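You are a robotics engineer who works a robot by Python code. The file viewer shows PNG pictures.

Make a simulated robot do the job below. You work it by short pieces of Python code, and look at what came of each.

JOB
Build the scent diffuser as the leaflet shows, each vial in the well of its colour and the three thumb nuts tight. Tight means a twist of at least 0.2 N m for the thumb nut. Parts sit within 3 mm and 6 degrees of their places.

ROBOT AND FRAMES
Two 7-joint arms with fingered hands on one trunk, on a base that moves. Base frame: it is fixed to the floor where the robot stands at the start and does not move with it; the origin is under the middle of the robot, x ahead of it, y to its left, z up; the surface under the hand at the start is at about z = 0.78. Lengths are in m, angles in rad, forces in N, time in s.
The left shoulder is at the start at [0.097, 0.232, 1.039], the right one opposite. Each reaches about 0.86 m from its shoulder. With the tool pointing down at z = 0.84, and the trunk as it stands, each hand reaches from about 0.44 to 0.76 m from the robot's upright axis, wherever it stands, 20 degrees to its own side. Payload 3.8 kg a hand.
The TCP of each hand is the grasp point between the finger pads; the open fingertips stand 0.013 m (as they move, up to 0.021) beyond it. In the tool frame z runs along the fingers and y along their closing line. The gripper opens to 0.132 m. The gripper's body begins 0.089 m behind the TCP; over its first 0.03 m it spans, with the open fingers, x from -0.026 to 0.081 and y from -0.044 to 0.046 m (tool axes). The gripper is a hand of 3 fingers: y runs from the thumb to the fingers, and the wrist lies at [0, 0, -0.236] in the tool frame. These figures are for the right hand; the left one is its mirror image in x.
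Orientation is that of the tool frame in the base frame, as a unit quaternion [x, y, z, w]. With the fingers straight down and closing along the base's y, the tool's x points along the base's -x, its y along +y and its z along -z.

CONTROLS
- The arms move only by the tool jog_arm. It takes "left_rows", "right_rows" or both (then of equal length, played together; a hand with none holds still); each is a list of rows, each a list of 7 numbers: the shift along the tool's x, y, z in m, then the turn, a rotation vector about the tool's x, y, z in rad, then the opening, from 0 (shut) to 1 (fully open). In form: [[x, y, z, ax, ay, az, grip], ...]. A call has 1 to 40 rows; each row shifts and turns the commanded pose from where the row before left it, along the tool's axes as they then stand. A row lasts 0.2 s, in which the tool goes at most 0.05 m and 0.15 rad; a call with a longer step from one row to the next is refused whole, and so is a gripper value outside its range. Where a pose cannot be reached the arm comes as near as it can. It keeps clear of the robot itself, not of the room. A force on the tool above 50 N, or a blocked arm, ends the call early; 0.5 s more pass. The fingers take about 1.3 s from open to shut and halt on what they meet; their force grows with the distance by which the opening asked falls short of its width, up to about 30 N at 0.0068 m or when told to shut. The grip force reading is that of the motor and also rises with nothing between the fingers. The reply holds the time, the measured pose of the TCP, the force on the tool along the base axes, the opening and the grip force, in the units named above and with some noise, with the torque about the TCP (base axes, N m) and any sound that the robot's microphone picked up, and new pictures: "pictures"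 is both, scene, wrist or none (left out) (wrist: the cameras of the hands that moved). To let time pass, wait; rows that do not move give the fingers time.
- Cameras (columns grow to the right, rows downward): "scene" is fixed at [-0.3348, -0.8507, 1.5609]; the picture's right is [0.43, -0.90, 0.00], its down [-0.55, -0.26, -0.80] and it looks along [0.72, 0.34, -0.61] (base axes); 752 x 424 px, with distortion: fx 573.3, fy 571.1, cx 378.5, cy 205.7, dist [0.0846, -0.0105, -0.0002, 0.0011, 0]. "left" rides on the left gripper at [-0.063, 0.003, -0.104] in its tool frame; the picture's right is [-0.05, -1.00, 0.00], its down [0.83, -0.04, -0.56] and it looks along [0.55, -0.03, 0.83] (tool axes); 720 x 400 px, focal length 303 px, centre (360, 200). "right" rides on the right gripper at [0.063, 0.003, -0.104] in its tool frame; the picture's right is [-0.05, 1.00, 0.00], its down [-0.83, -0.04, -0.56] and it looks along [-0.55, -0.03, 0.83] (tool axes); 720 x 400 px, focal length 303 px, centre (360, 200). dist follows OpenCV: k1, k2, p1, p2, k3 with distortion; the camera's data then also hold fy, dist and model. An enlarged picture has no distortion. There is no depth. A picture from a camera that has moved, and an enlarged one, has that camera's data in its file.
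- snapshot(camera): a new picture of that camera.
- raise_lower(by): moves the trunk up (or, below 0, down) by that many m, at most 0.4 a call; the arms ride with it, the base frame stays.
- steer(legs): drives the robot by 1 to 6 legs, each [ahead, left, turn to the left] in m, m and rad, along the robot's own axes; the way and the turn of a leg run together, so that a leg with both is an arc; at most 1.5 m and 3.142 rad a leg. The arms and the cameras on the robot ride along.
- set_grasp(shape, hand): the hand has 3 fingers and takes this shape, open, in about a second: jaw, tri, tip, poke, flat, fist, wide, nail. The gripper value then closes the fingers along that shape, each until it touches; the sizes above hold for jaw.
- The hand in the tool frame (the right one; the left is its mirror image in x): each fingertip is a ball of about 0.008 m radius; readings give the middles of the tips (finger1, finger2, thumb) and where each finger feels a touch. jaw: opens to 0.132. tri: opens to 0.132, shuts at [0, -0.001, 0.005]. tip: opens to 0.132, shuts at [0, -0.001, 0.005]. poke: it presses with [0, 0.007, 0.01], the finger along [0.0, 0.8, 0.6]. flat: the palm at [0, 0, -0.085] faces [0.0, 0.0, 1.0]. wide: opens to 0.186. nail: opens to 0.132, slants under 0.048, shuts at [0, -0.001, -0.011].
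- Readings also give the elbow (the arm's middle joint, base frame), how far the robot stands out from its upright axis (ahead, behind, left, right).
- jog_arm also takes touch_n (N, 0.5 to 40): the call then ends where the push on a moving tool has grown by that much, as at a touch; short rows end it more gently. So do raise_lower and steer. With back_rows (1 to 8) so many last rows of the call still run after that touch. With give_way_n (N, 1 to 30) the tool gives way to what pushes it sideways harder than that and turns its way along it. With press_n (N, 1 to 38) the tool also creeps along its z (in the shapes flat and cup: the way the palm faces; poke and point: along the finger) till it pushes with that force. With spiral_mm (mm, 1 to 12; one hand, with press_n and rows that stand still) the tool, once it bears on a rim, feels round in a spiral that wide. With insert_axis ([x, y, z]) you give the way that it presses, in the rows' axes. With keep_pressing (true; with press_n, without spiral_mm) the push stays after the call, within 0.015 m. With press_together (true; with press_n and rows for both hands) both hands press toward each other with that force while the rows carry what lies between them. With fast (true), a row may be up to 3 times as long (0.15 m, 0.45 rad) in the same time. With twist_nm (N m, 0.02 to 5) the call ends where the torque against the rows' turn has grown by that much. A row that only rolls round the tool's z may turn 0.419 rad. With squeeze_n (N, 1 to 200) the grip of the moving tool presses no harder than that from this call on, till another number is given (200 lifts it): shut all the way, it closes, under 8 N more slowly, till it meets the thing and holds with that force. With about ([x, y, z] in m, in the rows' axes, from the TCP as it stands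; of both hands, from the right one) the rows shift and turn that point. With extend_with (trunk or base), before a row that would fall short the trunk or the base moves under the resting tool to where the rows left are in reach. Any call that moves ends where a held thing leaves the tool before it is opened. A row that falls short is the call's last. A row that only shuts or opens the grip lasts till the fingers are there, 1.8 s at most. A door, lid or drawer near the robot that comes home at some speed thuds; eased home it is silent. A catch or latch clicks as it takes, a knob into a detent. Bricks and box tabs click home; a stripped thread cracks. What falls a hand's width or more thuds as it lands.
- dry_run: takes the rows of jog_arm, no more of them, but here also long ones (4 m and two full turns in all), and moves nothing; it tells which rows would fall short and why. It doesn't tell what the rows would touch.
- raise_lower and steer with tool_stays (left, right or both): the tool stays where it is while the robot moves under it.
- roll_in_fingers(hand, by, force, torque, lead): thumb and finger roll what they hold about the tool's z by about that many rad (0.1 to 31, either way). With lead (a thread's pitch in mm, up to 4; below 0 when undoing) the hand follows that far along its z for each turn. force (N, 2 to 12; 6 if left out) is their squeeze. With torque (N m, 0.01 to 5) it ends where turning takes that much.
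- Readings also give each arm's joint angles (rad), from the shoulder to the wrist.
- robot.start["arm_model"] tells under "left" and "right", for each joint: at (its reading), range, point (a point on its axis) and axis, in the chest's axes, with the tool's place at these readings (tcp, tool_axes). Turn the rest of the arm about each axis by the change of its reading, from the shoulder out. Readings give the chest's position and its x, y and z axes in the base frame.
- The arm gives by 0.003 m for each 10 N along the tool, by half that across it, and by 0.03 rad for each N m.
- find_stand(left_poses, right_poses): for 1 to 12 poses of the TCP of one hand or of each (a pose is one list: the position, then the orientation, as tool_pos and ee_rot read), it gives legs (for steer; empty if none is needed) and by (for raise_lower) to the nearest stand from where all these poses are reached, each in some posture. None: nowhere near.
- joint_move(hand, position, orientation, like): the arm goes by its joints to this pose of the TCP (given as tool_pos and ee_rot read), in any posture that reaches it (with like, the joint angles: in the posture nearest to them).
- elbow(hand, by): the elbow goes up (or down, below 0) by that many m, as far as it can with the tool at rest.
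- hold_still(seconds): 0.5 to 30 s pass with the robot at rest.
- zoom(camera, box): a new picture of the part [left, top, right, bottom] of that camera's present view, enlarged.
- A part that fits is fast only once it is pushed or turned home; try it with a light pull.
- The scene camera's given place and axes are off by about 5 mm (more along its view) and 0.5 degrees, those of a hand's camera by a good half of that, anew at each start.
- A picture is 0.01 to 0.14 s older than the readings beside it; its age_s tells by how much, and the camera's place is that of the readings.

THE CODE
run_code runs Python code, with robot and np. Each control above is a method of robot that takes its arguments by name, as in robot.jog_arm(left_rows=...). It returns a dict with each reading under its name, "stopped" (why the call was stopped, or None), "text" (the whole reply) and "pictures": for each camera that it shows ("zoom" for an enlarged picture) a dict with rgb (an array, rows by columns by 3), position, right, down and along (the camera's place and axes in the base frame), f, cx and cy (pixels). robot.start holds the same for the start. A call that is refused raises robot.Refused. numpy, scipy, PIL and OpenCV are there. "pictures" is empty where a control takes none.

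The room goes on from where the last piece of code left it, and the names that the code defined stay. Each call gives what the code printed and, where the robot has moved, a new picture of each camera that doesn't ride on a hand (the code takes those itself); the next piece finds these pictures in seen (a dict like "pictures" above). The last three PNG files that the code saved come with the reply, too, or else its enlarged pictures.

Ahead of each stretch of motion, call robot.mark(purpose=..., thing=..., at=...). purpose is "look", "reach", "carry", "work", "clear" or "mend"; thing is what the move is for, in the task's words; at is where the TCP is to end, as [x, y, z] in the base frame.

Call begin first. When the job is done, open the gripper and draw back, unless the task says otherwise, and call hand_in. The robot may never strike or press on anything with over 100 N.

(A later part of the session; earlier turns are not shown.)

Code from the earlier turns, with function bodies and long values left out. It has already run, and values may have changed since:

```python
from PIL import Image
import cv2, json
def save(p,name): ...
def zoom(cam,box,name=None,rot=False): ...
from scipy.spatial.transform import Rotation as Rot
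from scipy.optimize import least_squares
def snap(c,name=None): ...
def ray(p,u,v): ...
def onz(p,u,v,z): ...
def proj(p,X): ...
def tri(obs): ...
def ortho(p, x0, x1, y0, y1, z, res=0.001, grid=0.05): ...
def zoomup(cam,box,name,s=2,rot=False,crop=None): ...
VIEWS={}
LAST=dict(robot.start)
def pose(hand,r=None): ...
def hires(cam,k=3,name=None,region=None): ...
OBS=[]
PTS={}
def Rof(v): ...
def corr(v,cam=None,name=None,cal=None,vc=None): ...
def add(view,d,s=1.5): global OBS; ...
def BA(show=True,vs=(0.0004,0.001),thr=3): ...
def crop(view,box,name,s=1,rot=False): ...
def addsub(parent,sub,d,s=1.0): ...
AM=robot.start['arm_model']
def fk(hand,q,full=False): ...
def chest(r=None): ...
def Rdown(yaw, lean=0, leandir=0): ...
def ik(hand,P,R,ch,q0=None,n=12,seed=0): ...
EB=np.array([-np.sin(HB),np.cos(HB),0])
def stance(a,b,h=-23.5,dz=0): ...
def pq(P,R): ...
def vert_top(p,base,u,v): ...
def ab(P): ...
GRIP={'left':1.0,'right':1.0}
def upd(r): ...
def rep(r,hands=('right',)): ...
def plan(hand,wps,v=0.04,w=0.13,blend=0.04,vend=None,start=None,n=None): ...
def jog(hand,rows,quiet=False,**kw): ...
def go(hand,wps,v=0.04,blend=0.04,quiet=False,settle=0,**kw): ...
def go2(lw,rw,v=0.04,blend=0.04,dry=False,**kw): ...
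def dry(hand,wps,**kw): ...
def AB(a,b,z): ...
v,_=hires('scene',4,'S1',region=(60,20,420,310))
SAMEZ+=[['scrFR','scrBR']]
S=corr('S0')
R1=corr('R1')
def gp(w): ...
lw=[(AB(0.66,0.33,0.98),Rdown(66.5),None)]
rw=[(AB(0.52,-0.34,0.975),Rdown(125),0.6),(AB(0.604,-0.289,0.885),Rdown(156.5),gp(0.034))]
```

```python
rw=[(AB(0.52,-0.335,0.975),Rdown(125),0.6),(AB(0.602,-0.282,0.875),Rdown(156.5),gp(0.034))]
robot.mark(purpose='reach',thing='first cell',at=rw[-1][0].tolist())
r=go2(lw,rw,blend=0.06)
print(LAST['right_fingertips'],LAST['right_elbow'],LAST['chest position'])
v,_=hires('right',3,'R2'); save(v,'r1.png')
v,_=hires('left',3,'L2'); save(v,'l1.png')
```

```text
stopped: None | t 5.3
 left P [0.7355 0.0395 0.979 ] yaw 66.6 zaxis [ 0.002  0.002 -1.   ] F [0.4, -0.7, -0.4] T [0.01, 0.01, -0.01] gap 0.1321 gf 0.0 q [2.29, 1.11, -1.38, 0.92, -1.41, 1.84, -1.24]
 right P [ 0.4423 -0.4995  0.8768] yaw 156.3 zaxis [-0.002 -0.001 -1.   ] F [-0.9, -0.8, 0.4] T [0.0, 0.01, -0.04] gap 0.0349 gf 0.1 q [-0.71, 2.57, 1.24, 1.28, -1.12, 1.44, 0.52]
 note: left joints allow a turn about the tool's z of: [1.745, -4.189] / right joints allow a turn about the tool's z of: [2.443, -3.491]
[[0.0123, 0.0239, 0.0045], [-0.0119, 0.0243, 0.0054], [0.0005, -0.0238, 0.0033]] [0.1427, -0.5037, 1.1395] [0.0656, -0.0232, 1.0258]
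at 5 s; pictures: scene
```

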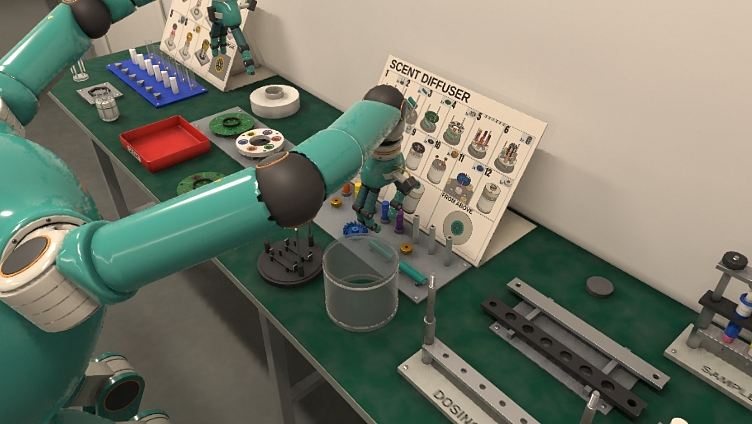

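View /workdir/runs/start0/r1.png

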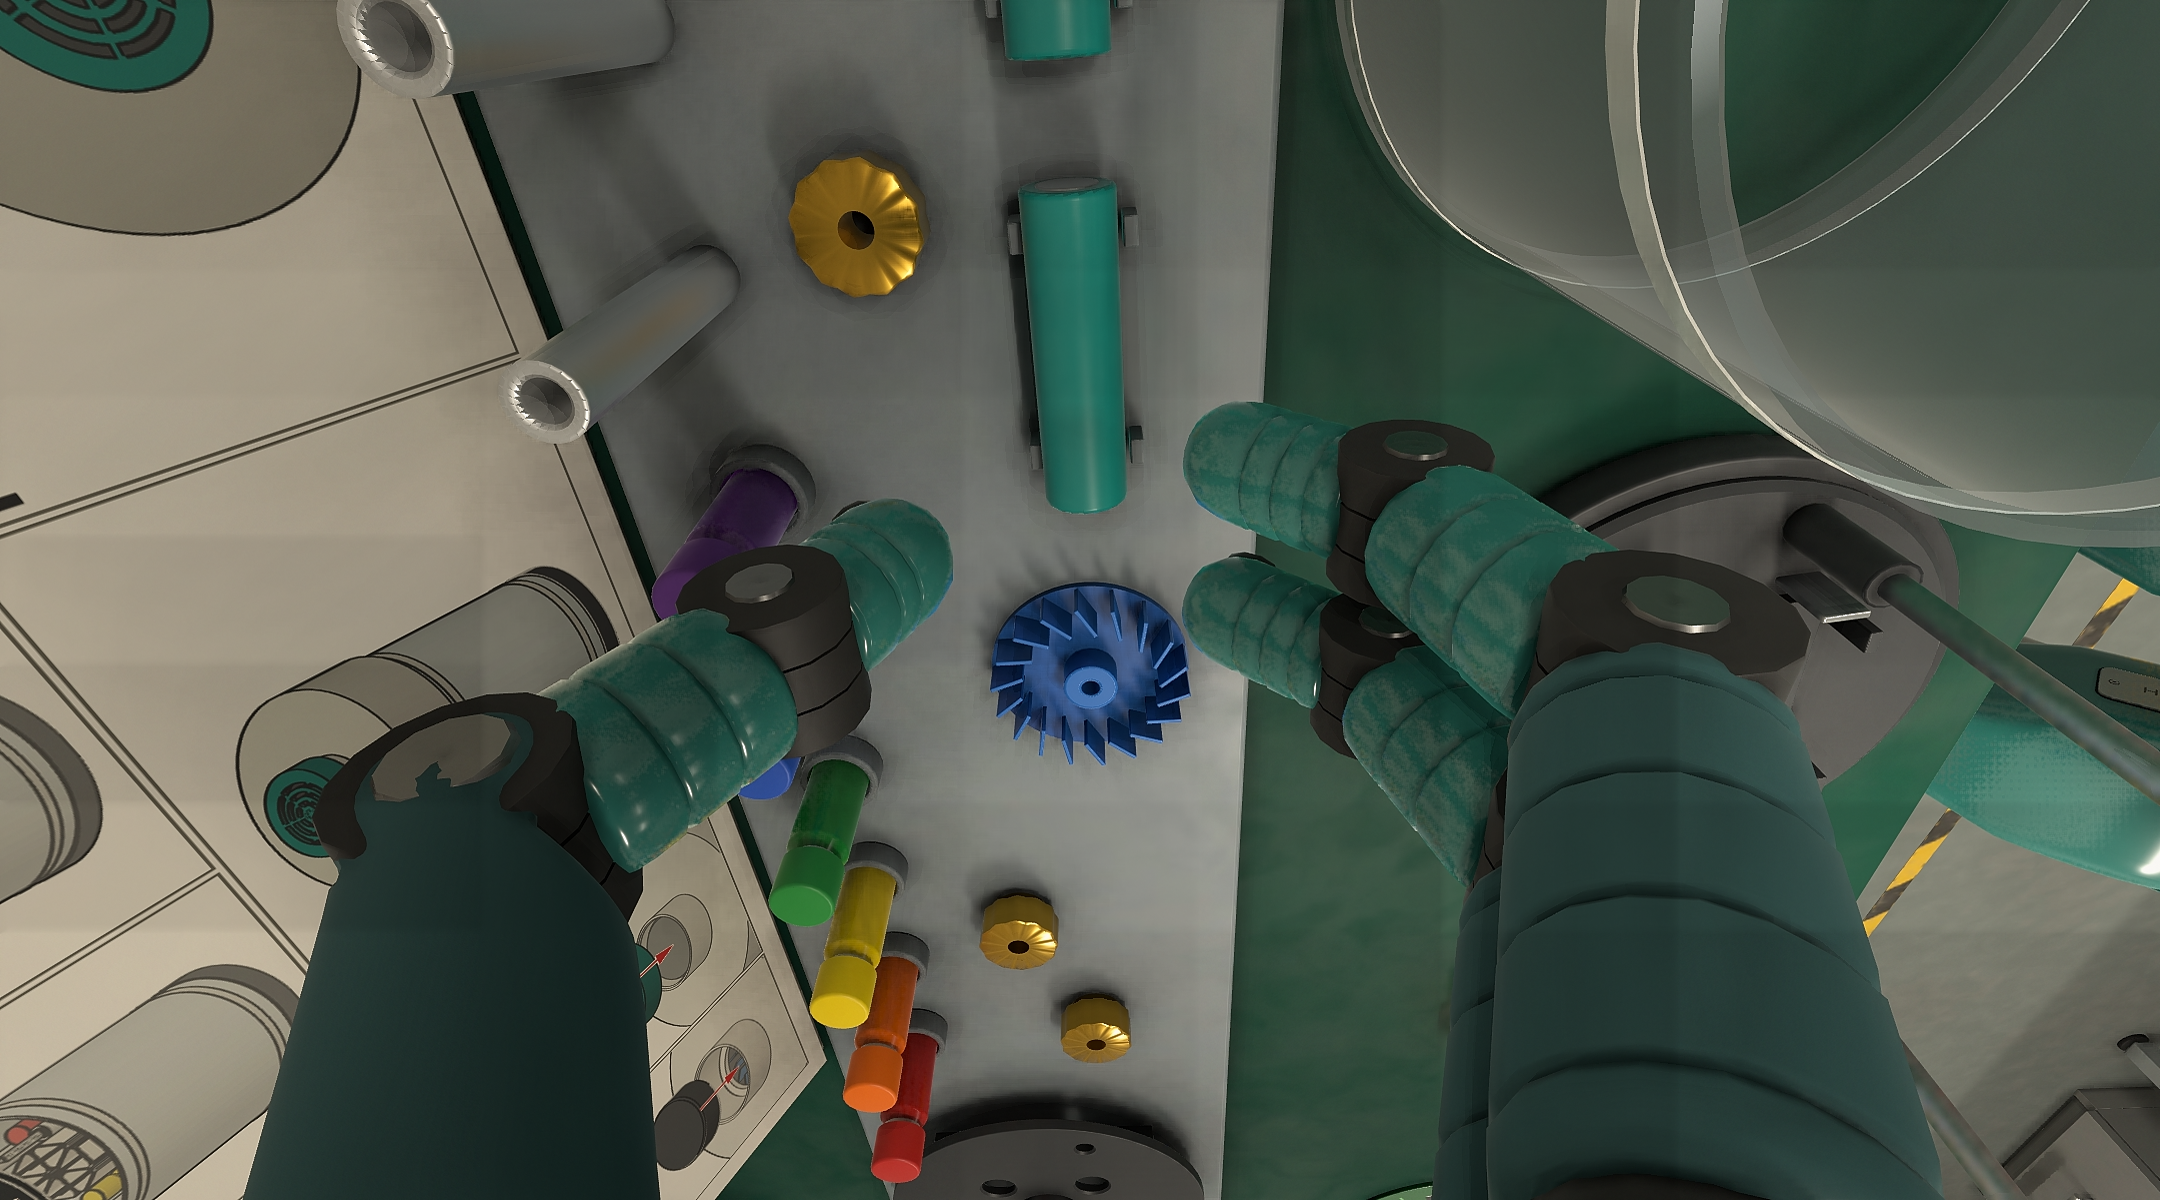

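View /workdir/runs/start0/l1.png

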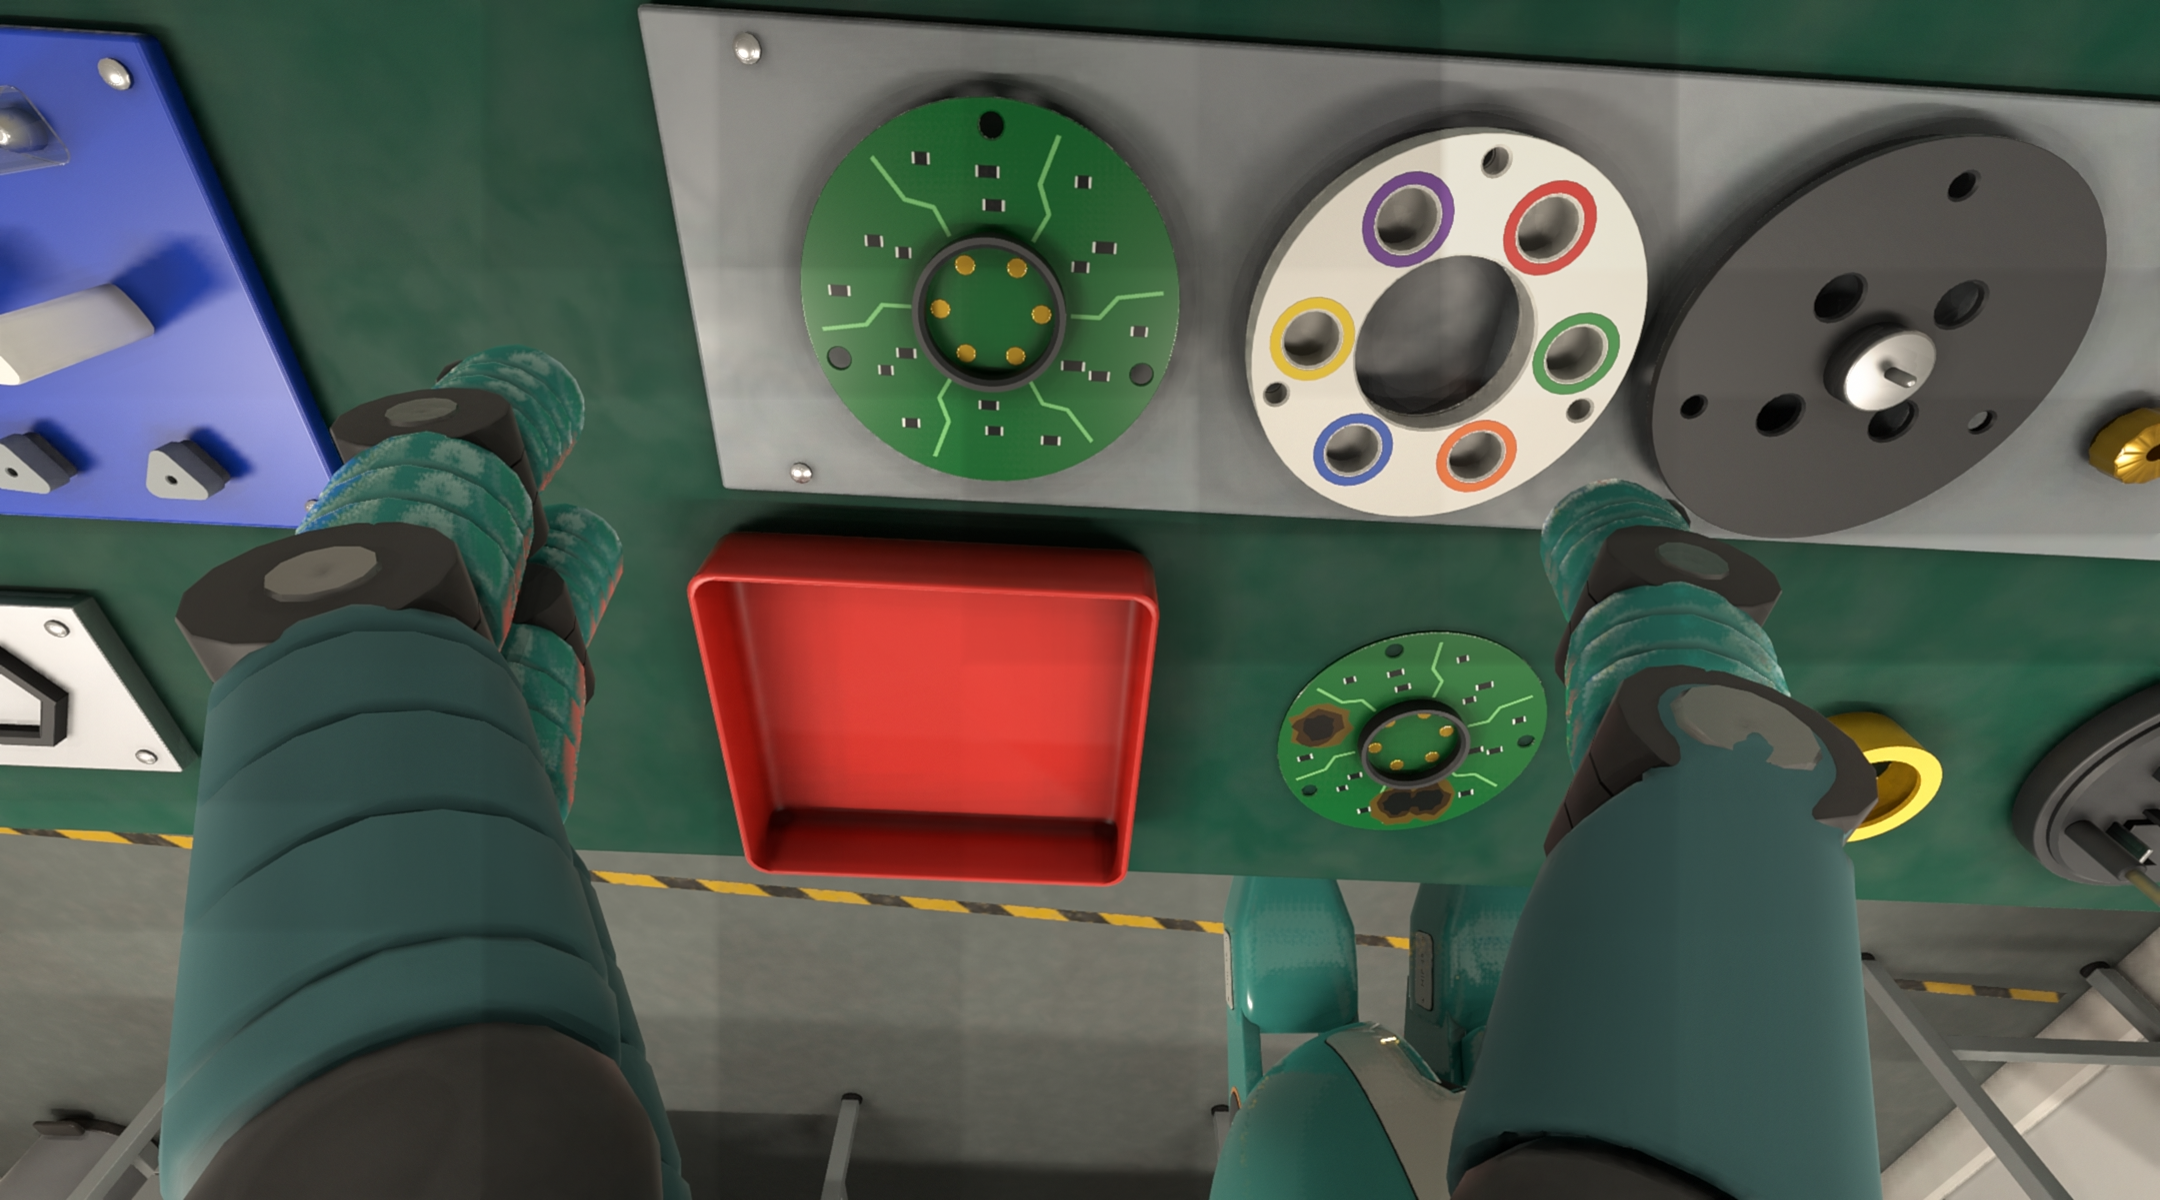

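```python
v,_=hires('scene',4,'S2',region=(100,70,480,370)); save(v,'z1.png')
ch=chest()
def ikq(hand,P,R,q0,ch=None,w=0.1):
    c,C=ch or chest(); Pt=C.T@(np.array(P)-c); Rt=C.T@R.as_matrix(); rg=np.array(AM[hand]['range']); q0=np.clip(np.array(q0,float),rg[:,0]+1e-3,rg[:,1]-1e-3)
    def res(q):
        T,A=fk(hand,q); return np.concatenate([(T-Pt)*100,Rot.from_matrix(Rt.T@A).as_rotvec()*20,w*(q-q0)])
    s=least_squares(res,q0,bounds=(rg[:,0],rg[:,1]),max_nfev=80); return s.x,np.linalg.norm(s.fun[:3])*10
# replay the last path with a least-motion solver
q=np.array(robot.start['right_joint angles']); P=np.array([0.1978,-0.5426,0.9901]); R=Rot.from_quat([0.199,0.98,0,-0.001])
g=GRIP['right']; rows=plan('right',rw,blend=0.06,start=(P,R),n=15)
for row in rows:
    P=P+R.apply(row[:3]); R=R*Rot.from_rotvec(row[3:6]); q,e=ikq('right',P,R,q); print(ab(P),round(P[2],3),q.round(2),round(e,1))
for Pz in [AB(.602,-.282,.80),AB(.602,-.367,.80)]:
    print(ikq('right',Pz,Rdown(156.5),LAST['right_joint angles']))
```

```text
[ 0.4074 -0.4121] 0.989 [ 0.9   2.45 -0.34  1.9  -0.78  1.43  1.71] 0.0
[ 0.4215 -0.4025] 0.987 [ 0.82  2.41 -0.24  1.87 -0.8   1.44  1.64] 0.0
[ 0.4355 -0.3928] 0.985 [ 0.72  2.39 -0.13  1.84 -0.8   1.44  1.56] 0.0
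[ 0.4496 -0.3832] 0.984 [ 0.6   2.39 -0.02  1.8  -0.8   1.44  1.46] 0.0
[ 0.4637 -0.3736] 0.982 [ 0.49  2.41  0.07  1.76 -0.79  1.42  1.35] 0.0
[ 0.4777 -0.364 ] 0.98 [ 0.39  2.43  0.16  1.72 -0.77  1.41  1.24] 0.0
[ 0.4911 -0.3548] 0.977 [ 0.3   2.46  0.23  1.67 -0.76  1.39  1.13] 0.0
[ 0.504  -0.3461] 0.972 [ 0.21  2.48  0.29  1.63 -0.75  1.38  1.01] 0.0
[ 0.5164 -0.3378] 0.966 [ 0.13  2.51  0.34  1.6  -0.74  1.36  0.9 ] 0.0
[ 0.5363 -0.3246] 0.952 [ 0.01  2.55  0.41  1.54 -0.72  1.32  0.78] 0.0
[ 0.5546 -0.3126] 0.933 [-0.13  2.57  0.53  1.48 -0.76  1.31  0.69] 0.0
[ 0.572  -0.3014] 0.912 [-0.29  2.57  0.7   1.42 -0.84  1.32  0.62] 0.0
[ 0.5872 -0.2916] 0.893 [-0.46  2.57  0.89  1.36 -0.94  1.34  0.56] 0.0
[ 0.5972 -0.2851] 0.881 [-0.6   2.57  1.07  1.32 -1.03  1.38  0.52] 0.0
[ 0.602 -0.282] 0.875 [-0.69  2.57  1.2   1.29 -1.1   1.42  0.51] 0.0
(array([-0.9401,  2.5656,  1.3635,  1.3258, -1.2509,  1.3288,  0.562 ]), np.float64(0.013475141910100923))
(array([-0.8779,  2.4713,  1.1857,  1.239 , -1.1468,  1.2846,  0.3352]), np.float64(0.0010205264144711429))
at 5 s; pictures: z1.png
```

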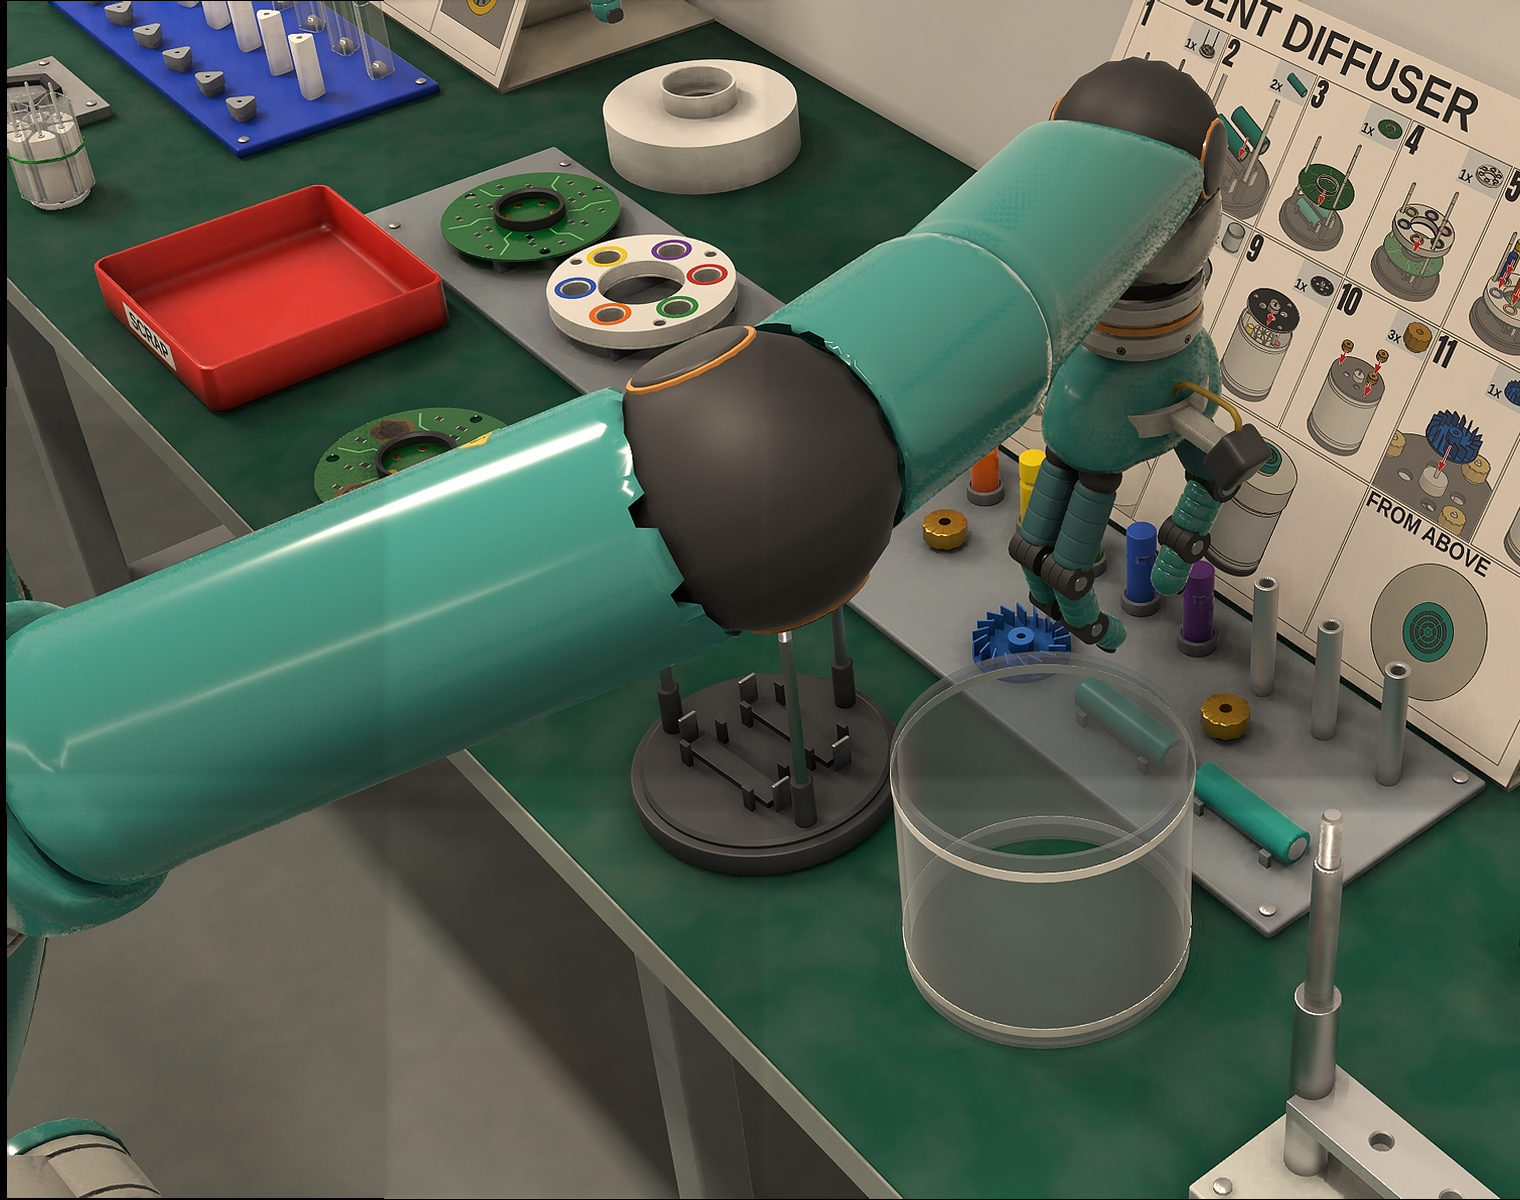

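```python
add('R2',dict(nut3=(855,230),fan=(1091,688),nut2=(1018,947),nut1=(1096,1044),sp1=(546,402),sp2=(396,36),green=(801,905),yellow=(839,1010),orange=(870,1094),red=(896,1167),bosC=(1896,585),cNR=(1847,617),tpR=(1085,1148)))
add('L2',dict(scrBL=(747,48),scrFL=(801,472),pcbB=(991,124),pcbA=(838,357),pcbC=(1141,373),rgB=(1496,160),rgA=(1275,393),rgC=(1579,410),wP=(1408,219),wR=(1550,228),wY=(1312,338),wG=(1576,353),wB=(1352,450),wO=(1476,456),tpB=(1963,185),tpL=(1692,406),tpR=(1982,421),scrBlue=(115,74),nut1=(2154,453),cNL=(2146,855)))
addsub('S0','S2',dict(scrBL=(564,164),scrFL=(393,225),pcbA=(472,199),pcbC=(545,252),pcbB=(610,192),rgA=(576,262),rgC=(659,323),wP=(672,250),wR=(707,274),wY=(606,257),wG=(677,307),wB=(576,288),wO=(610,314),scrBlue=(420,81)))
add('S0',dict(tpR=(894,534),tpB=(941,480),tpL=(828,485),rgB=(831,398)))
SAMEZ+=[['scrFR','scrBR','scrBL','scrFL'],['pcbA','pcbB','pcbC'],['rgA','rgB','rgC','wP','wR','wY','wG','wB','wO'],['tpB','tpL','tpR']]
BA()
for k in PTS: print(k,PTS[k],ab(PTS[k]))
S2=corr('S2'); print(proj(S2,[PTS['bosC'],PTS['cNR'],PTS['cFL']]))
print('shell',onz(S2,1047,932,0.781),onz(S2,1043,762,0.888))
```

```text
scene [ 2.8  1.6 -1.2 -3.9  7.6  7.9] sd [1.8 2.4 2.7 1.6 1.6 1.7]
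right [ 2.4 -1.9  3.5  4.4 -1.7  4.8] sd [0.6 1.4 2.  1.4 1.6 1.7]
left [ 0.6  5.2 -2.4  1.2 -1.6 -1.1] sd [1.  1.6 2.1 2.  2.  1.8]
L0 14 rms 1.03 [-0.5  0.3 -0.1  0.4  0.7 -0.9] [('bosA', [-2.3, -2.2])]
L1 7 rms 0.67 [ 0.3 -0.3  0.  -0.2 -0.7  0.4] []
L2 20 rms 0.52 [-0.  -0.1  0.1 -0.3  0.1  0.4] []
R0 29 rms 0.55 [ 0.2 -0.   0.  -0.7 -0.1  0.3] []
R1 25 rms 0.70 [-0.1  0.2  0.3  1.1 -0.5 -0.3] []
R2 13 rms 0.52 [ 0.1 -0.  -0.4 -0.5 -0.2 -0.2] []
S0 55 rms 1.38 [0. 0. 0. 0. 0. 0.] [('pcbB', [-8.1, -0.7]), ('tpB', [-8.7, -2.8]), ('tpL', [-3.0, -1.6]), ('rgB', [2.7, 1.8])]
bbar [ 0.3817 -0.739   0.8051] [ 0.6448 -0.5255]
blue [ 0.5353 -0.4616  0.834 ] [ 0.6749 -0.2098]
fan [ 0.4736 -0.421   0.7956] [ 0.6022 -0.1973]
gbar [ 0.4462 -0.7674  0.8048] [ 0.7152 -0.5258]
green [ 0.553  -0.4208  0.834 ] [ 0.675  -0.1654]
nut1 [ 0.5417 -0.2804  0.7991] [ 0.6085 -0.0411]
nut2 [ 0.5393 -0.3407  0.7992] [ 0.6304 -0.0974]
nut3 [ 0.4628 -0.5409  0.7992] [ 0.6401 -0.3115]
orange [ 0.5872 -0.3406  0.834 ] [ 0.6743 -0.0782]
purple [ 0.5179 -0.502   0.834 ] [ 0.6751 -0.2539]
red [ 0.6043 -0.3006  0.834 ] [ 0.674  -0.0347]
rodA [ 0.3366 -0.2985  0.9295] [ 0.4277 -0.1395]
rodB [ 0.3887 -0.366   0.9294] [ 0.5024 -0.1806]
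rodC [ 0.3075 -0.392   0.9295] [ 0.4384 -0.2369]
scrFR [ 0.3572 -0.6074  0.7847] [ 0.5698 -0.4145]
scrG [ 0.3522 -0.7568  0.7846] [ 0.6248 -0.5536]
sp1 [ 0.4987 -0.5457  0.8543] [ 0.675  -0.3016]
sp2 [ 0.4814 -0.5864  0.8543] [ 0.6753 -0.3458]
sp3 [ 0.4635 -0.6262  0.8543] [ 0.6748 -0.3894]
yellow [ 0.5702 -0.3807  0.834 ] [ 0.6747 -0.1217]
bosA [ 0.3366 -0.2986  0.8241] [ 0.4277 -0.1396]
bosB [ 0.3886 -0.3658  0.824 ] [ 0.5023 -0.1805]
bosC [ 0.3075 -0.3921  0.8241] [ 0.4384 -0.2369]
cFL [ 0.3676 -0.3228  0.8141] [ 0.4658 -0.1495]
cFR [ 0.3472 -0.3886  0.8141] [ 0.4734 -0.2179]
cNL [ 0.3313 -0.3117  0.8142] [ 0.4281 -0.1538]
cNR [ 0.3109 -0.3775  0.8142] [ 0.4356 -0.2223]
pF1 [ 0.3749 -0.337   0.8103] [ 0.4782 -0.1596]
pF2 [ 0.3613 -0.3811  0.8103] [ 0.4833 -0.2054]
pF3 [ 0.3538 -0.3303  0.8103] [ 0.4562 -0.1618]
pF4 [ 0.3402 -0.3745  0.8103] [ 0.4614 -0.2078]
pN1 [ 0.3389 -0.3257  0.8103] [ 0.4406 -0.1636]
pN2 [ 0.3251 -0.3696  0.8103] [ 0.4455 -0.2093]
pN3 [ 0.3177 -0.3188  0.8102] [ 0.4185 -0.1657]
pN4 [ 0.3038 -0.363   0.8102] [ 0.4234 -0.2118]
filter [ 0.5258 -0.9     0.7896] [ 0.841  -0.6157]
hD1 [ 0.216  -0.709   0.8382] [ 0.4808 -0.5641]
scrBR [ 0.4788 -0.6591  0.7847] [ 0.7019 -0.4135]
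scrD1 [ 0.2035 -0.6492  0.791 ] [ 0.4455 -0.5142]
pcbA [0.7281 0.1275 0.7971] [0.6169 0.4073]
pcbB [0.7729 0.0535 0.7971] [0.6875 0.3573]
pcbC [0.6886 0.0369 0.7972] [0.6168 0.3084]
rgA [ 0.6718 -0.002   0.81  ] [0.6169 0.2661]
rgB [ 0.7166 -0.0753  0.8101] [0.6872 0.2167]
rgC [ 0.6322 -0.0922  0.8101] [0.6166 0.1675]
scrBL [0.814  0.1132 0.7847] [0.7013 0.4284]
scrBlue [0.872  0.2869 0.7867] [0.6853 0.6108]
scrFL [0.6919 0.1664 0.7847] [0.5682 0.4285]
tpB [ 0.6597 -0.2055  0.8002] [0.6869 0.0746]
tpL [ 0.6151 -0.1316  0.8002] [0.6166 0.1246]
tpR [ 0.5759 -0.2217  0.8004] [0.6166 0.0264]
wB [ 0.644  -0.0212  0.8101] [0.5991 0.2373]
wG [ 0.6521 -0.0925  0.8101] [0.6349 0.1752]
wO [ 0.6275 -0.0592  0.8101] [0.599  0.1959]
wP [ 0.7096 -0.0501  0.8101] [0.6707 0.237 ]
wR [ 0.6929 -0.0879  0.8101] [0.6705 0.1957]
wY [ 0.6851 -0.0167  0.8101] [0.6349 0.2578]
[[801.8902 779.5537]
 [780.7313 781.357 ]
 [746.6402 677.6885]]
shell [ 0.3057 -0.5192  0.781 ] [ 0.3046 -0.5201  0.888 ]
at 5 s; pictures: none, as the robot has not moved
```

```python
OBS=[o for o in OBS if not(o[0]=='S0' and o[1] in('pcbB','tpB','tpL','rgB'))]
BA()
S2=corr('S2'); R2=corr('R2'); P,R=pose('right')
def totool(X,hand='right'):
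    P,R=pose(hand); return R.inv().apply(np.array(X)-P)
for n,a,b in [('f1 PIP',(1077,583),(1677,604)),('f1 DIP',(1094,632),(1415,445)),('th DIP',(1196,546),(758,582)),('th PIP',(1230,488),(432,757))]:
    X,e=tri([(S2,*a),(R2,*b)]); print(n,totool(X),e)
def ontoolplane(p,u,v,axis,val,hand='right'):
    P,R=pose(hand); o,d=ray(p,u,v); o=R.inv().apply(o-P); d=R.inv().apply(d); return o+d*(val-o[axis])/d[axis]
print('f1 PIP outer',ontoolplane(R2,1808,630,0,0.023),'inner',ontoolplane(R2,1548,590,0,0.023))
print('th PIP outer',ontoolplane(R2,315,815,0,0.012),'inner',ontoolplane(R2,555,705,0,0.012))
print('f1 DIP outer',ontoolplane(R2,1492,455,0,0.022),'inner',ontoolplane(R2,1340,437,0,0.022))
print('th DIP outer',ontoolplane(R2,678,605,0,0.011),'inner',ontoolplane(R2,842,562,0,0.011))
print('tips',LAST['right_fingertips'], 'cam in tool',totool(R2['position']))
def draw(view,name,pts=(),lines=(),circles=(),box=None,s=1,base=None):
    v=corr(view) if isinstance(view,str) else view
    im=v['rgb'].copy(); box=box or (0,0,im.shape[1],im.shape[0]); im=im[box[1]:box[3],box[0]:box[2]]
    im=cv2.resize(im,None,fx=s,fy=s,interpolation=cv2.INTER_CUBIC if s>=1 else cv2.INTER_AREA)
    f=lambda X:(((proj(v,X)-box[:2]+0.5)*s-0.5)*16).round().clip(-1e8,1e8).astype(np.int32)
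    for X in pts: cv2.circle(im,tuple(f(X)[0].tolist()),32,(255,0,0),-1,cv2.LINE_AA,4)
    for L in lines: cv2.polylines(im,[f(np.array(L))],False,(255,0,255),1,cv2.LINE_AA,4)
    for cc in circles:
        c,rad=cc[:2]; nrm=np.array(cc[2] if len(cc)>2 else [0,0,1.]); e1=np.cross(nrm,[0.3,0.5,0.81]); e1/=np.linalg.norm(e1); e2=np.cross(nrm,e1)
        t=np.linspace(0,2*np.pi,73)[:,None]; cv2.polylines(im,[f(np.array(c)+rad*(np.cos(t)*e1+np.sin(t)*e2))],False,(255,0,255),1,cv2.LINE_AA,4)
    Image.fromarray(im).save(name)
draw(R2,'z1.png',circles=[(P+R.apply(t),0.008,(P+R.apply(t)-R2['position'])/np.linalg.norm(P+R.apply(t)-R2['position'])) for t in LAST['right_fingertips']]+[(AB(.602,-.282+s*.0325,.794),.009,EB) for s in(-1,1)],box=(750,100,1450,800),s=1.3)
```

```text
scene [ 1.9  0.9 -1.3 -4.4  8.4  7.8] sd [1.8 2.4 2.7 1.6 1.6 1.7]
right [ 2.4 -2.   3.3  3.8 -1.7  5. ] sd [0.6 1.4 2.  1.4 1.6 1.7]
left [ 0.5  5.  -2.1  1.  -0.8 -0.7] sd [1.  1.6 2.  2.  2.  1.8]
L0 14 rms 1.04 [-0.5  0.2 -0.   0.3  0.7 -0.9] [('bosA', [-2.4, -2.2])]
L1 7 rms 0.72 [ 0.3 -0.3  0.1 -0.2 -0.8  0.5] []
L2 20 rms 0.38 [-0.  -0.1  0.  -0.4  0.2  0.4] []
R0 29 rms 0.58 [ 0.2 -0.   0.1 -0.7 -0.1  0.3] []
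R1 25 rms 0.69 [-0.1  0.2  0.2  1.2 -0.3 -0.3] []
R2 13 rms 0.40 [ 0.1 -0.  -0.4 -0.3 -0.2 -0.1] []
S0 51 rms 0.58 [0. 0. 0. 0. 0. 0.] []
f1 PIP [ 0.021   0.0523 -0.0423] [0.5, 0.5]
f1 DIP [ 0.0204  0.0424 -0.0085] [0.1, 0.1]
th DIP [ 0.0112 -0.0305 -0.0159] [0.4, 0.4]
th PIP [ 0.0128 -0.0499 -0.0429] [0.9, 0.9]
f1 PIP outer [ 0.023   0.0576 -0.0482] inner [ 0.023   0.0421 -0.0416]
th PIP outer [ 0.012  -0.0569 -0.0493] inner [ 0.012  -0.0433 -0.0365]
f1 DIP outer [ 0.022   0.0479 -0.0152] inner [ 0.022   0.0339 -0.0088]
th DIP outer [ 0.011  -0.0387 -0.019 ] inner [ 0.011  -0.0223 -0.0116]
tips [[0.0123, 0.0239, 0.0045], [-0.0119, 0.0243, 0.0054], [0.0005, -0.0238, 0.0033]] cam in tool [ 0.0637  0.0077 -0.1009]
at 5 s; pictures: z1.png
```

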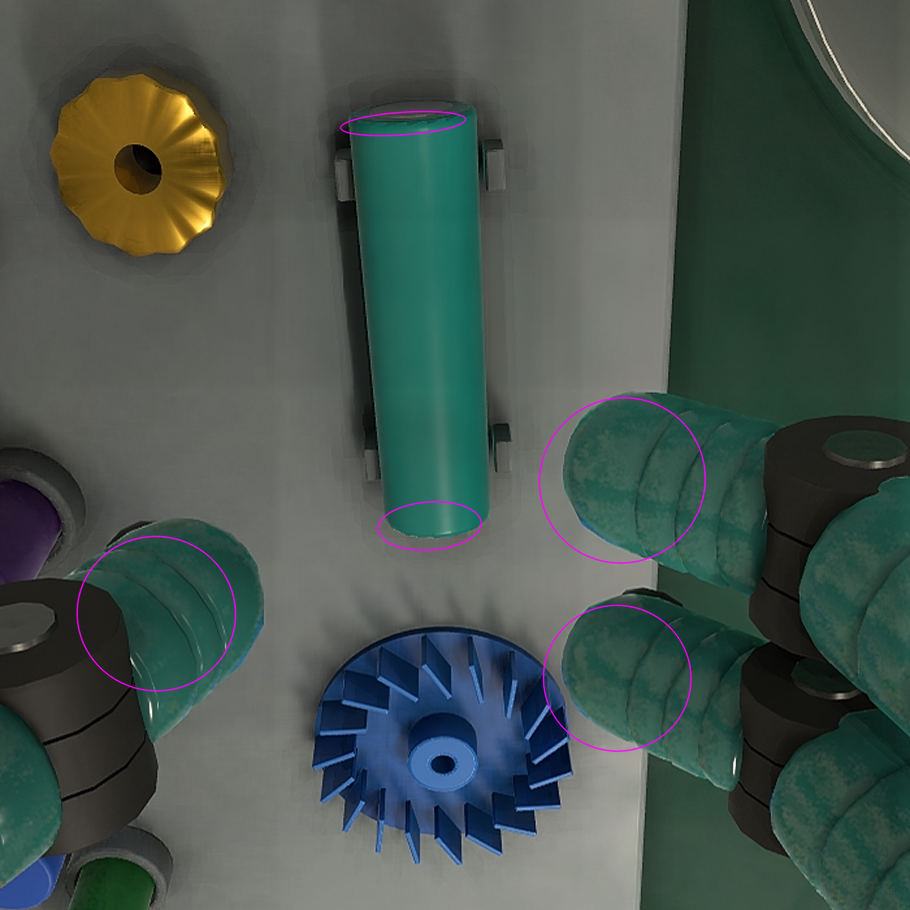

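```python
MOUNT={}
for h,samples in {'right':[('R0',robot.start['right_tool_pos'],robot.start['right_ee_rot']),('R1',[0.1978,-0.5426,0.9901],[0.199,0.98,0,-0.001])],'left':[('L0',robot.start['left_tool_pos'],robot.start['left_ee_rot']),('L1',[0.3264,-0.2125,1.0599],[0.199,0.98,0,0])]}.items():
    ts=[];rs=[]
    for vn,P,q in samples:
        R=Rot.from_quat(q); v=VIEWS[vn]; ts.append(R.inv().apply(v['position']-np.array(P))); rs.append(R.inv()*Rot.from_matrix(Rof(v))); print(h,ts[-1],rs[-1].as_matrix().T.round(4).tolist())
    MOUNT[h]=(np.mean(ts,0),Rot.concatenate(rs).mean())
def toolof(v,hand=None):
    if isinstance(v,str): v=VIEWS[v]
    t,Rm=MOUNT[hand or v['cam']]; R=Rot.from_matrix(Rof(v))*Rm.inv(); return np.array(v['position'])-R.apply(t),R
def sync(hand):
    snap(hand); p=snap(hand); P,R=toolof(p,hand); LAST[hand+'_tool_pos']=P.tolist(); LAST[hand+'_ee_rot']=R.as_quat().tolist(); return P,R
def ori(R):
    M=R.as_matrix(); return 'yaw %.2f z %s'%(np.degrees(np.arctan2(M[1,1],M[0,1]))%360,M[:,2].round(4))
print(VIEWS['R2']['spread'],VIEWS['L2']['spread'])
for h in('right','left'):
    P,R=sync(h); print(h,P,ab(P),ori(R))
print(toolof('R2')[0], AB(.602,-.282,.875))
S=corr('S0')
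X,e=tri([(R2,1067,185),(S,1182,775)]); print('end',X,ab(X),e)
for z in (0.792,0.794):
    print(z,[ab((onz(R2,l,y,z)+onz(R2,r_,y,z))/2) for l,r_,y in[(1020,1117,200),(1035,1122,350),(1045,1126,490)]],np.linalg.norm(onz(R2,1035,350,z)-onz(R2,1122,350,z)))
v,_=hires('right',6,'R2b',region=(300,50,420,180)); save(v,'z1.png')
# bed corners
Sb=corr(VIEWS['S0b']); Rb=corr(VIEWS['R0b'],name='R0')
print('bed',tri([(Rb,648,345),(Sb,226,366)]),tri([(Rb,241,324),(Sb,355,444)]),tri([(Rb,261,235),(Sb,338,454)]),tri([(Rb,616,427),(Sb,246,355)]))
for n,uv in [('bosB foot',(367,363)),('bosC foot',(309,541))]:
    print(n,vert_top(Sb,PTS[n[:4]],*uv))
```

```text
right [ 0.0637  0.0032 -0.1047] [[-0.0515, 0.9987, 0.0008], [-0.8311, -0.0424, -0.5546], [-0.5538, -0.0292, 0.8321]]
right [ 0.0623  0.0016 -0.1047] [[-0.0504, 0.9987, 0.0019], [-0.8296, -0.0408, -0.5568], [-0.556, -0.0296, 0.8306]]
left [-0.0618  0.0037 -0.1038] [[-0.0531, -0.9986, 0.0006], [0.831, -0.0446, -0.5545], [0.5537, -0.0289, 0.8322]]
left [-0.0613  0.0033 -0.1034] [[-0.0545, -0.9985, -0.0], [0.8294, -0.0452, -0.5568], [0.556, -0.0303, 0.8307]]
[0. 0. 0.] [0. 0. 0.]
right [ 0.4389 -0.4988  0.8775] [ 0.6014 -0.2824] yaw 156.35 z [-0.003   0.0024 -1.    ]
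left [0.7377 0.0396 0.9797] [0.6608 0.3305] yaw 66.45 z [ 0.0015  0.0009 -1.    ]
[ 0.4389 -0.4988  0.8775] [ 0.4396 -0.4987  0.875 ]
end [ 0.4247 -0.5302  0.7965] [ 0.6008 -0.3169] [0.6, 0.6]
0.792 [array([ 0.6004, -0.313 ]), array([ 0.6002, -0.2841]), array([ 0.6006, -0.2518])] 0.018034449545701832
0.794 [array([ 0.6004, -0.3134]), array([ 0.6002, -0.2847]), array([ 0.6005, -0.2528])] 0.017840380268037057
bed (array([ 0.3602, -0.3279,  0.8048]), [0.8, 0.8]) (array([ 0.354 , -0.3832,  0.7967]), [1.9, 1.9]) (array([ 0.3427, -0.3823,  0.8013]), [0.5, 0.5]) (array([ 0.3716, -0.3289,  0.8007]), [0.0, 0.0])
bosB foot [ 0.3884 -0.3654  0.7974]
bosC foot [ 0.3074 -0.3918  0.7977]
at 5 s; pictures: z1.png
```

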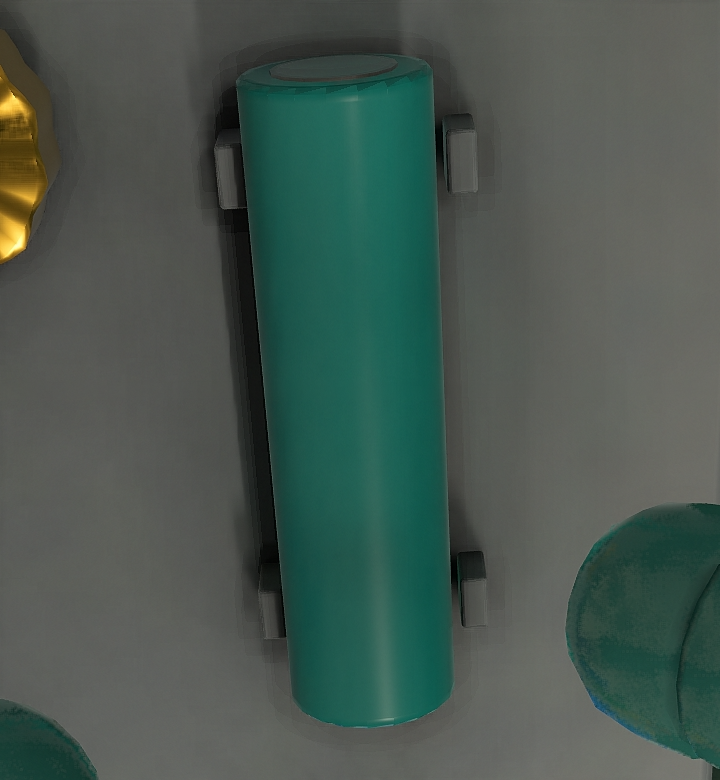

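```python
MOUNT['right']=(np.array([0.063,0.003,-0.104]),MOUNT['right'][1]); MOUNT['left']=(np.array([-0.063,0.003,-0.104]),MOUNT['left'][1])
P,R=sync('right'); sync('left')
def ball(v,X,r):
    d=np.array(X)-v['position']; return (np.array(X),r,d/np.linalg.norm(d))
def live(hand,k=3,region=None,name=None):
    v,_=hires(hand,k,name,region); return corr(v)
R2n=corr(VIEWS['R2'])
tips=[[0.012,0.0242,0.005],[-0.012,0.0242,0.005],[0,-0.0245,0.004]]
draw(R2n,'z1.png',circles=[ball(R2n,P+R.apply(t),0.008) for t in tips]+[(AB(.6003,-.2837+s*.0325,.795),.009,EB) for s in(-1,1)],box=(750,100,1450,800),s=1.3)
print(P,ab(P),ori(R))
```

```text
[ 0.4395 -0.499   0.8781] [ 0.602  -0.2824] yaw 156.35 z [-0.003   0.0024 -1.    ]
at 5 s; pictures: z1.png
```

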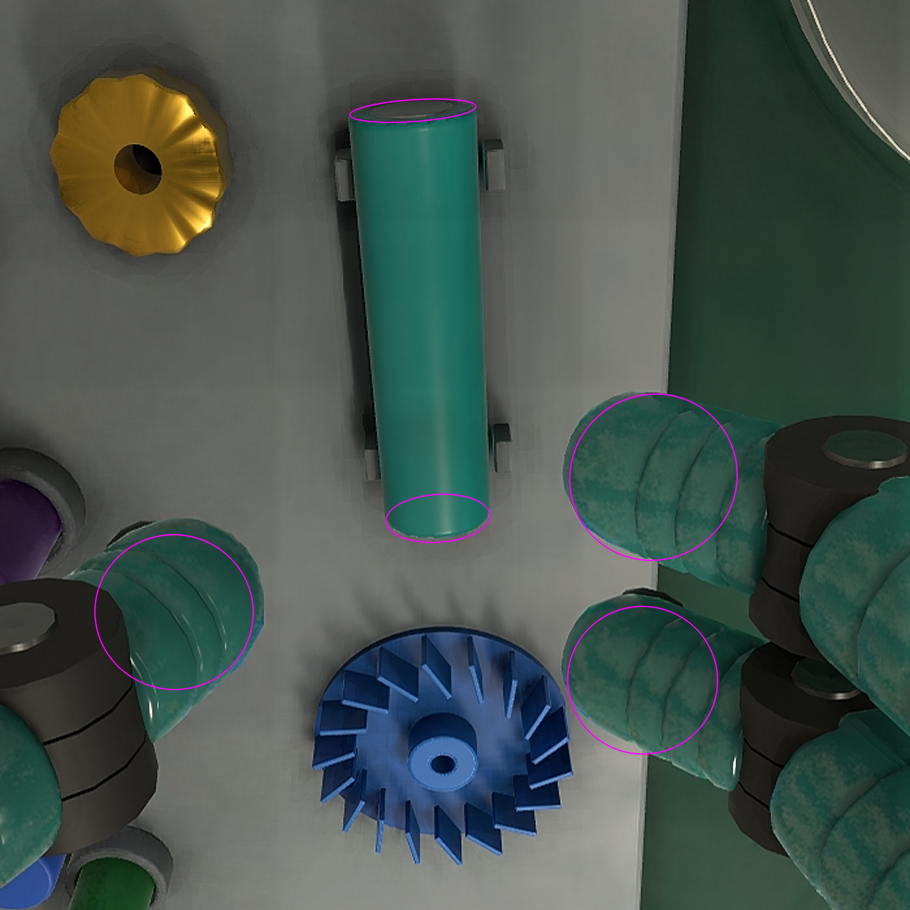

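```python
Pg=AB(.6003,-.2837,.8002)
robot.mark(purpose='reach',thing='first cell',at=Pg.tolist())
r=go('right',[(Pg+[0,0,.03],Rdown(156.5),gp(.029)),(Pg,None,gp(.027))],v=0.025)
P,R=sync('right'); print(ab(P),P[2],ori(R))
p=corr(zoom('right',[270,90,450,260]),'right'); save(p,'z1.png')
```

```text
stopped: None | t 6.8
 right P [ 0.4365 -0.4989  0.7988] yaw 156.6 zaxis [ 0.009 -0.003 -1.   ] F [-2.4, -0.6, 10.4] T [0.0, 0.09, 0.02] gap 0.028 gf 0.0 q [-0.93, 2.56, 1.33, 1.34, -1.24, 1.3, 0.56]
 note: right joints allow a turn about the tool's z of: [2.443, -3.491]
[ 0.5993 -0.2834] 0.8019259751561923 yaw 156.74 z [ 0.0103 -0.0012 -0.9999]
at 7 s; pictures: scene, z1.png
```

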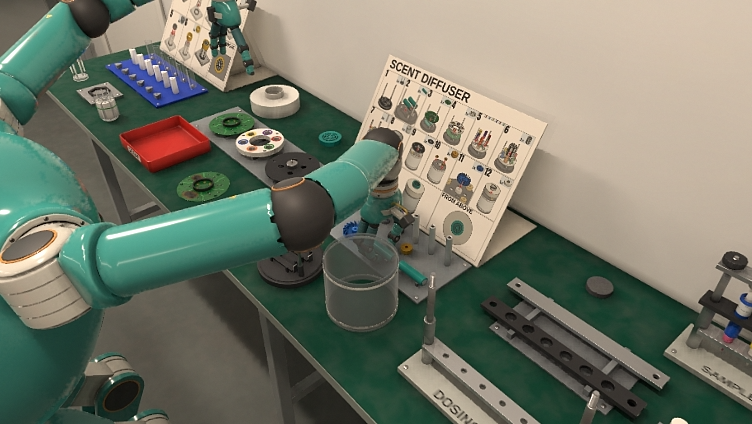

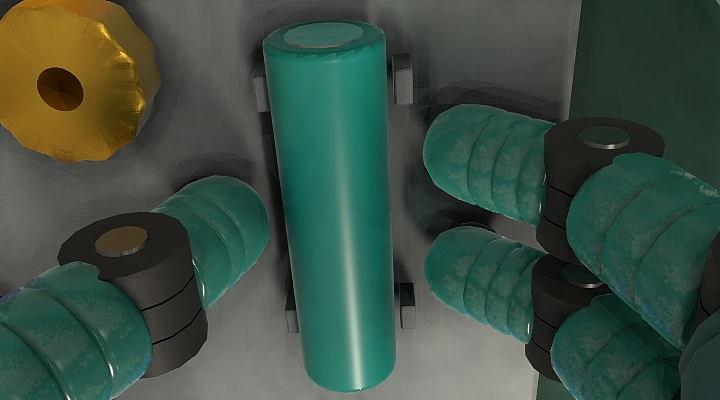

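```python
print(r['text'])
v,_=hires('right',3,'R3'); save(v,'r1.png'); 
draw('R3','z1.png',pts=[PTS[k] for k in('nut3','fan','sp1','nut2','green','purple')],circles=[ball(corr('R3'),P+R.apply(t),0.008) for t in LAST['right_fingertips']],box=(400,0,1700,1200),s=0.9)
```

```text
clock: 6.8
left_tool_pos: [0.7352, 0.0398, 0.9794]
left_ee_rot: [0.203, 0.979, 0.001, 0.0]
left_force: [0.7, -0.2, 0.1]
left_wrist_torque: [0.02, -0.03, 0.01]
left_finger_gap: 0.1321
left_finger_force: 0.1
left_shape: jaw
left_fingertips: [[-0.012, 0.0729, 0.0054], [0.0124, 0.074, 0.0051], [0.0002, -0.0747, 0.0039]]
left_joint angles: [2.283, 1.11, -1.382, 0.929, -1.403, 1.836, -1.234]
left_elbow: [0.5054, 0.2105, 1.132]
right_tool_pos: [0.4365, -0.4989, 0.7988]
right_ee_rot: [-0.549, 0.836, -0.004, 0.003]
right_force: [-2.4, -0.6, 10.4]
right_wrist_torque: [0.0, 0.09, 0.02]
right_finger_gap: 0.028
right_finger_force: 0.0
right_shape: jaw
right_fingertips: [[0.0114, 0.0211, 0.0048], [-0.0121, 0.0207, 0.0054], [-0.0008, -0.0219, 0.0045]]
right_touch: [[0.0114, 0.0198, 0.0141], [-0.011, 0.0192, 0.014], [0.001, -0.025, 0.0143]]
right_joint angles: [-0.927, 2.559, 1.33, 1.344, -1.241, 1.3, 0.56]
right_elbow: [0.1452, -0.515, 1.1027]
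right joints allow a turn about the tool's z of: [2.443, -3.491]
trunk travel left (down, up): [-0.325, 0.157]
robot x, y, heading: [0.0189, -0.0019, -0.403]
stands out: [0.73, 0.283, 0.452, 0.5]
chest position: [0.0639, -0.0218, 1.0281]
chest axes: [[0.7916, -0.3353, -0.5108], [0.3898, 0.9209, -0.0003], [0.4705, -0.1989, 0.8597]]
at 7 s; pictures: z1.png
```

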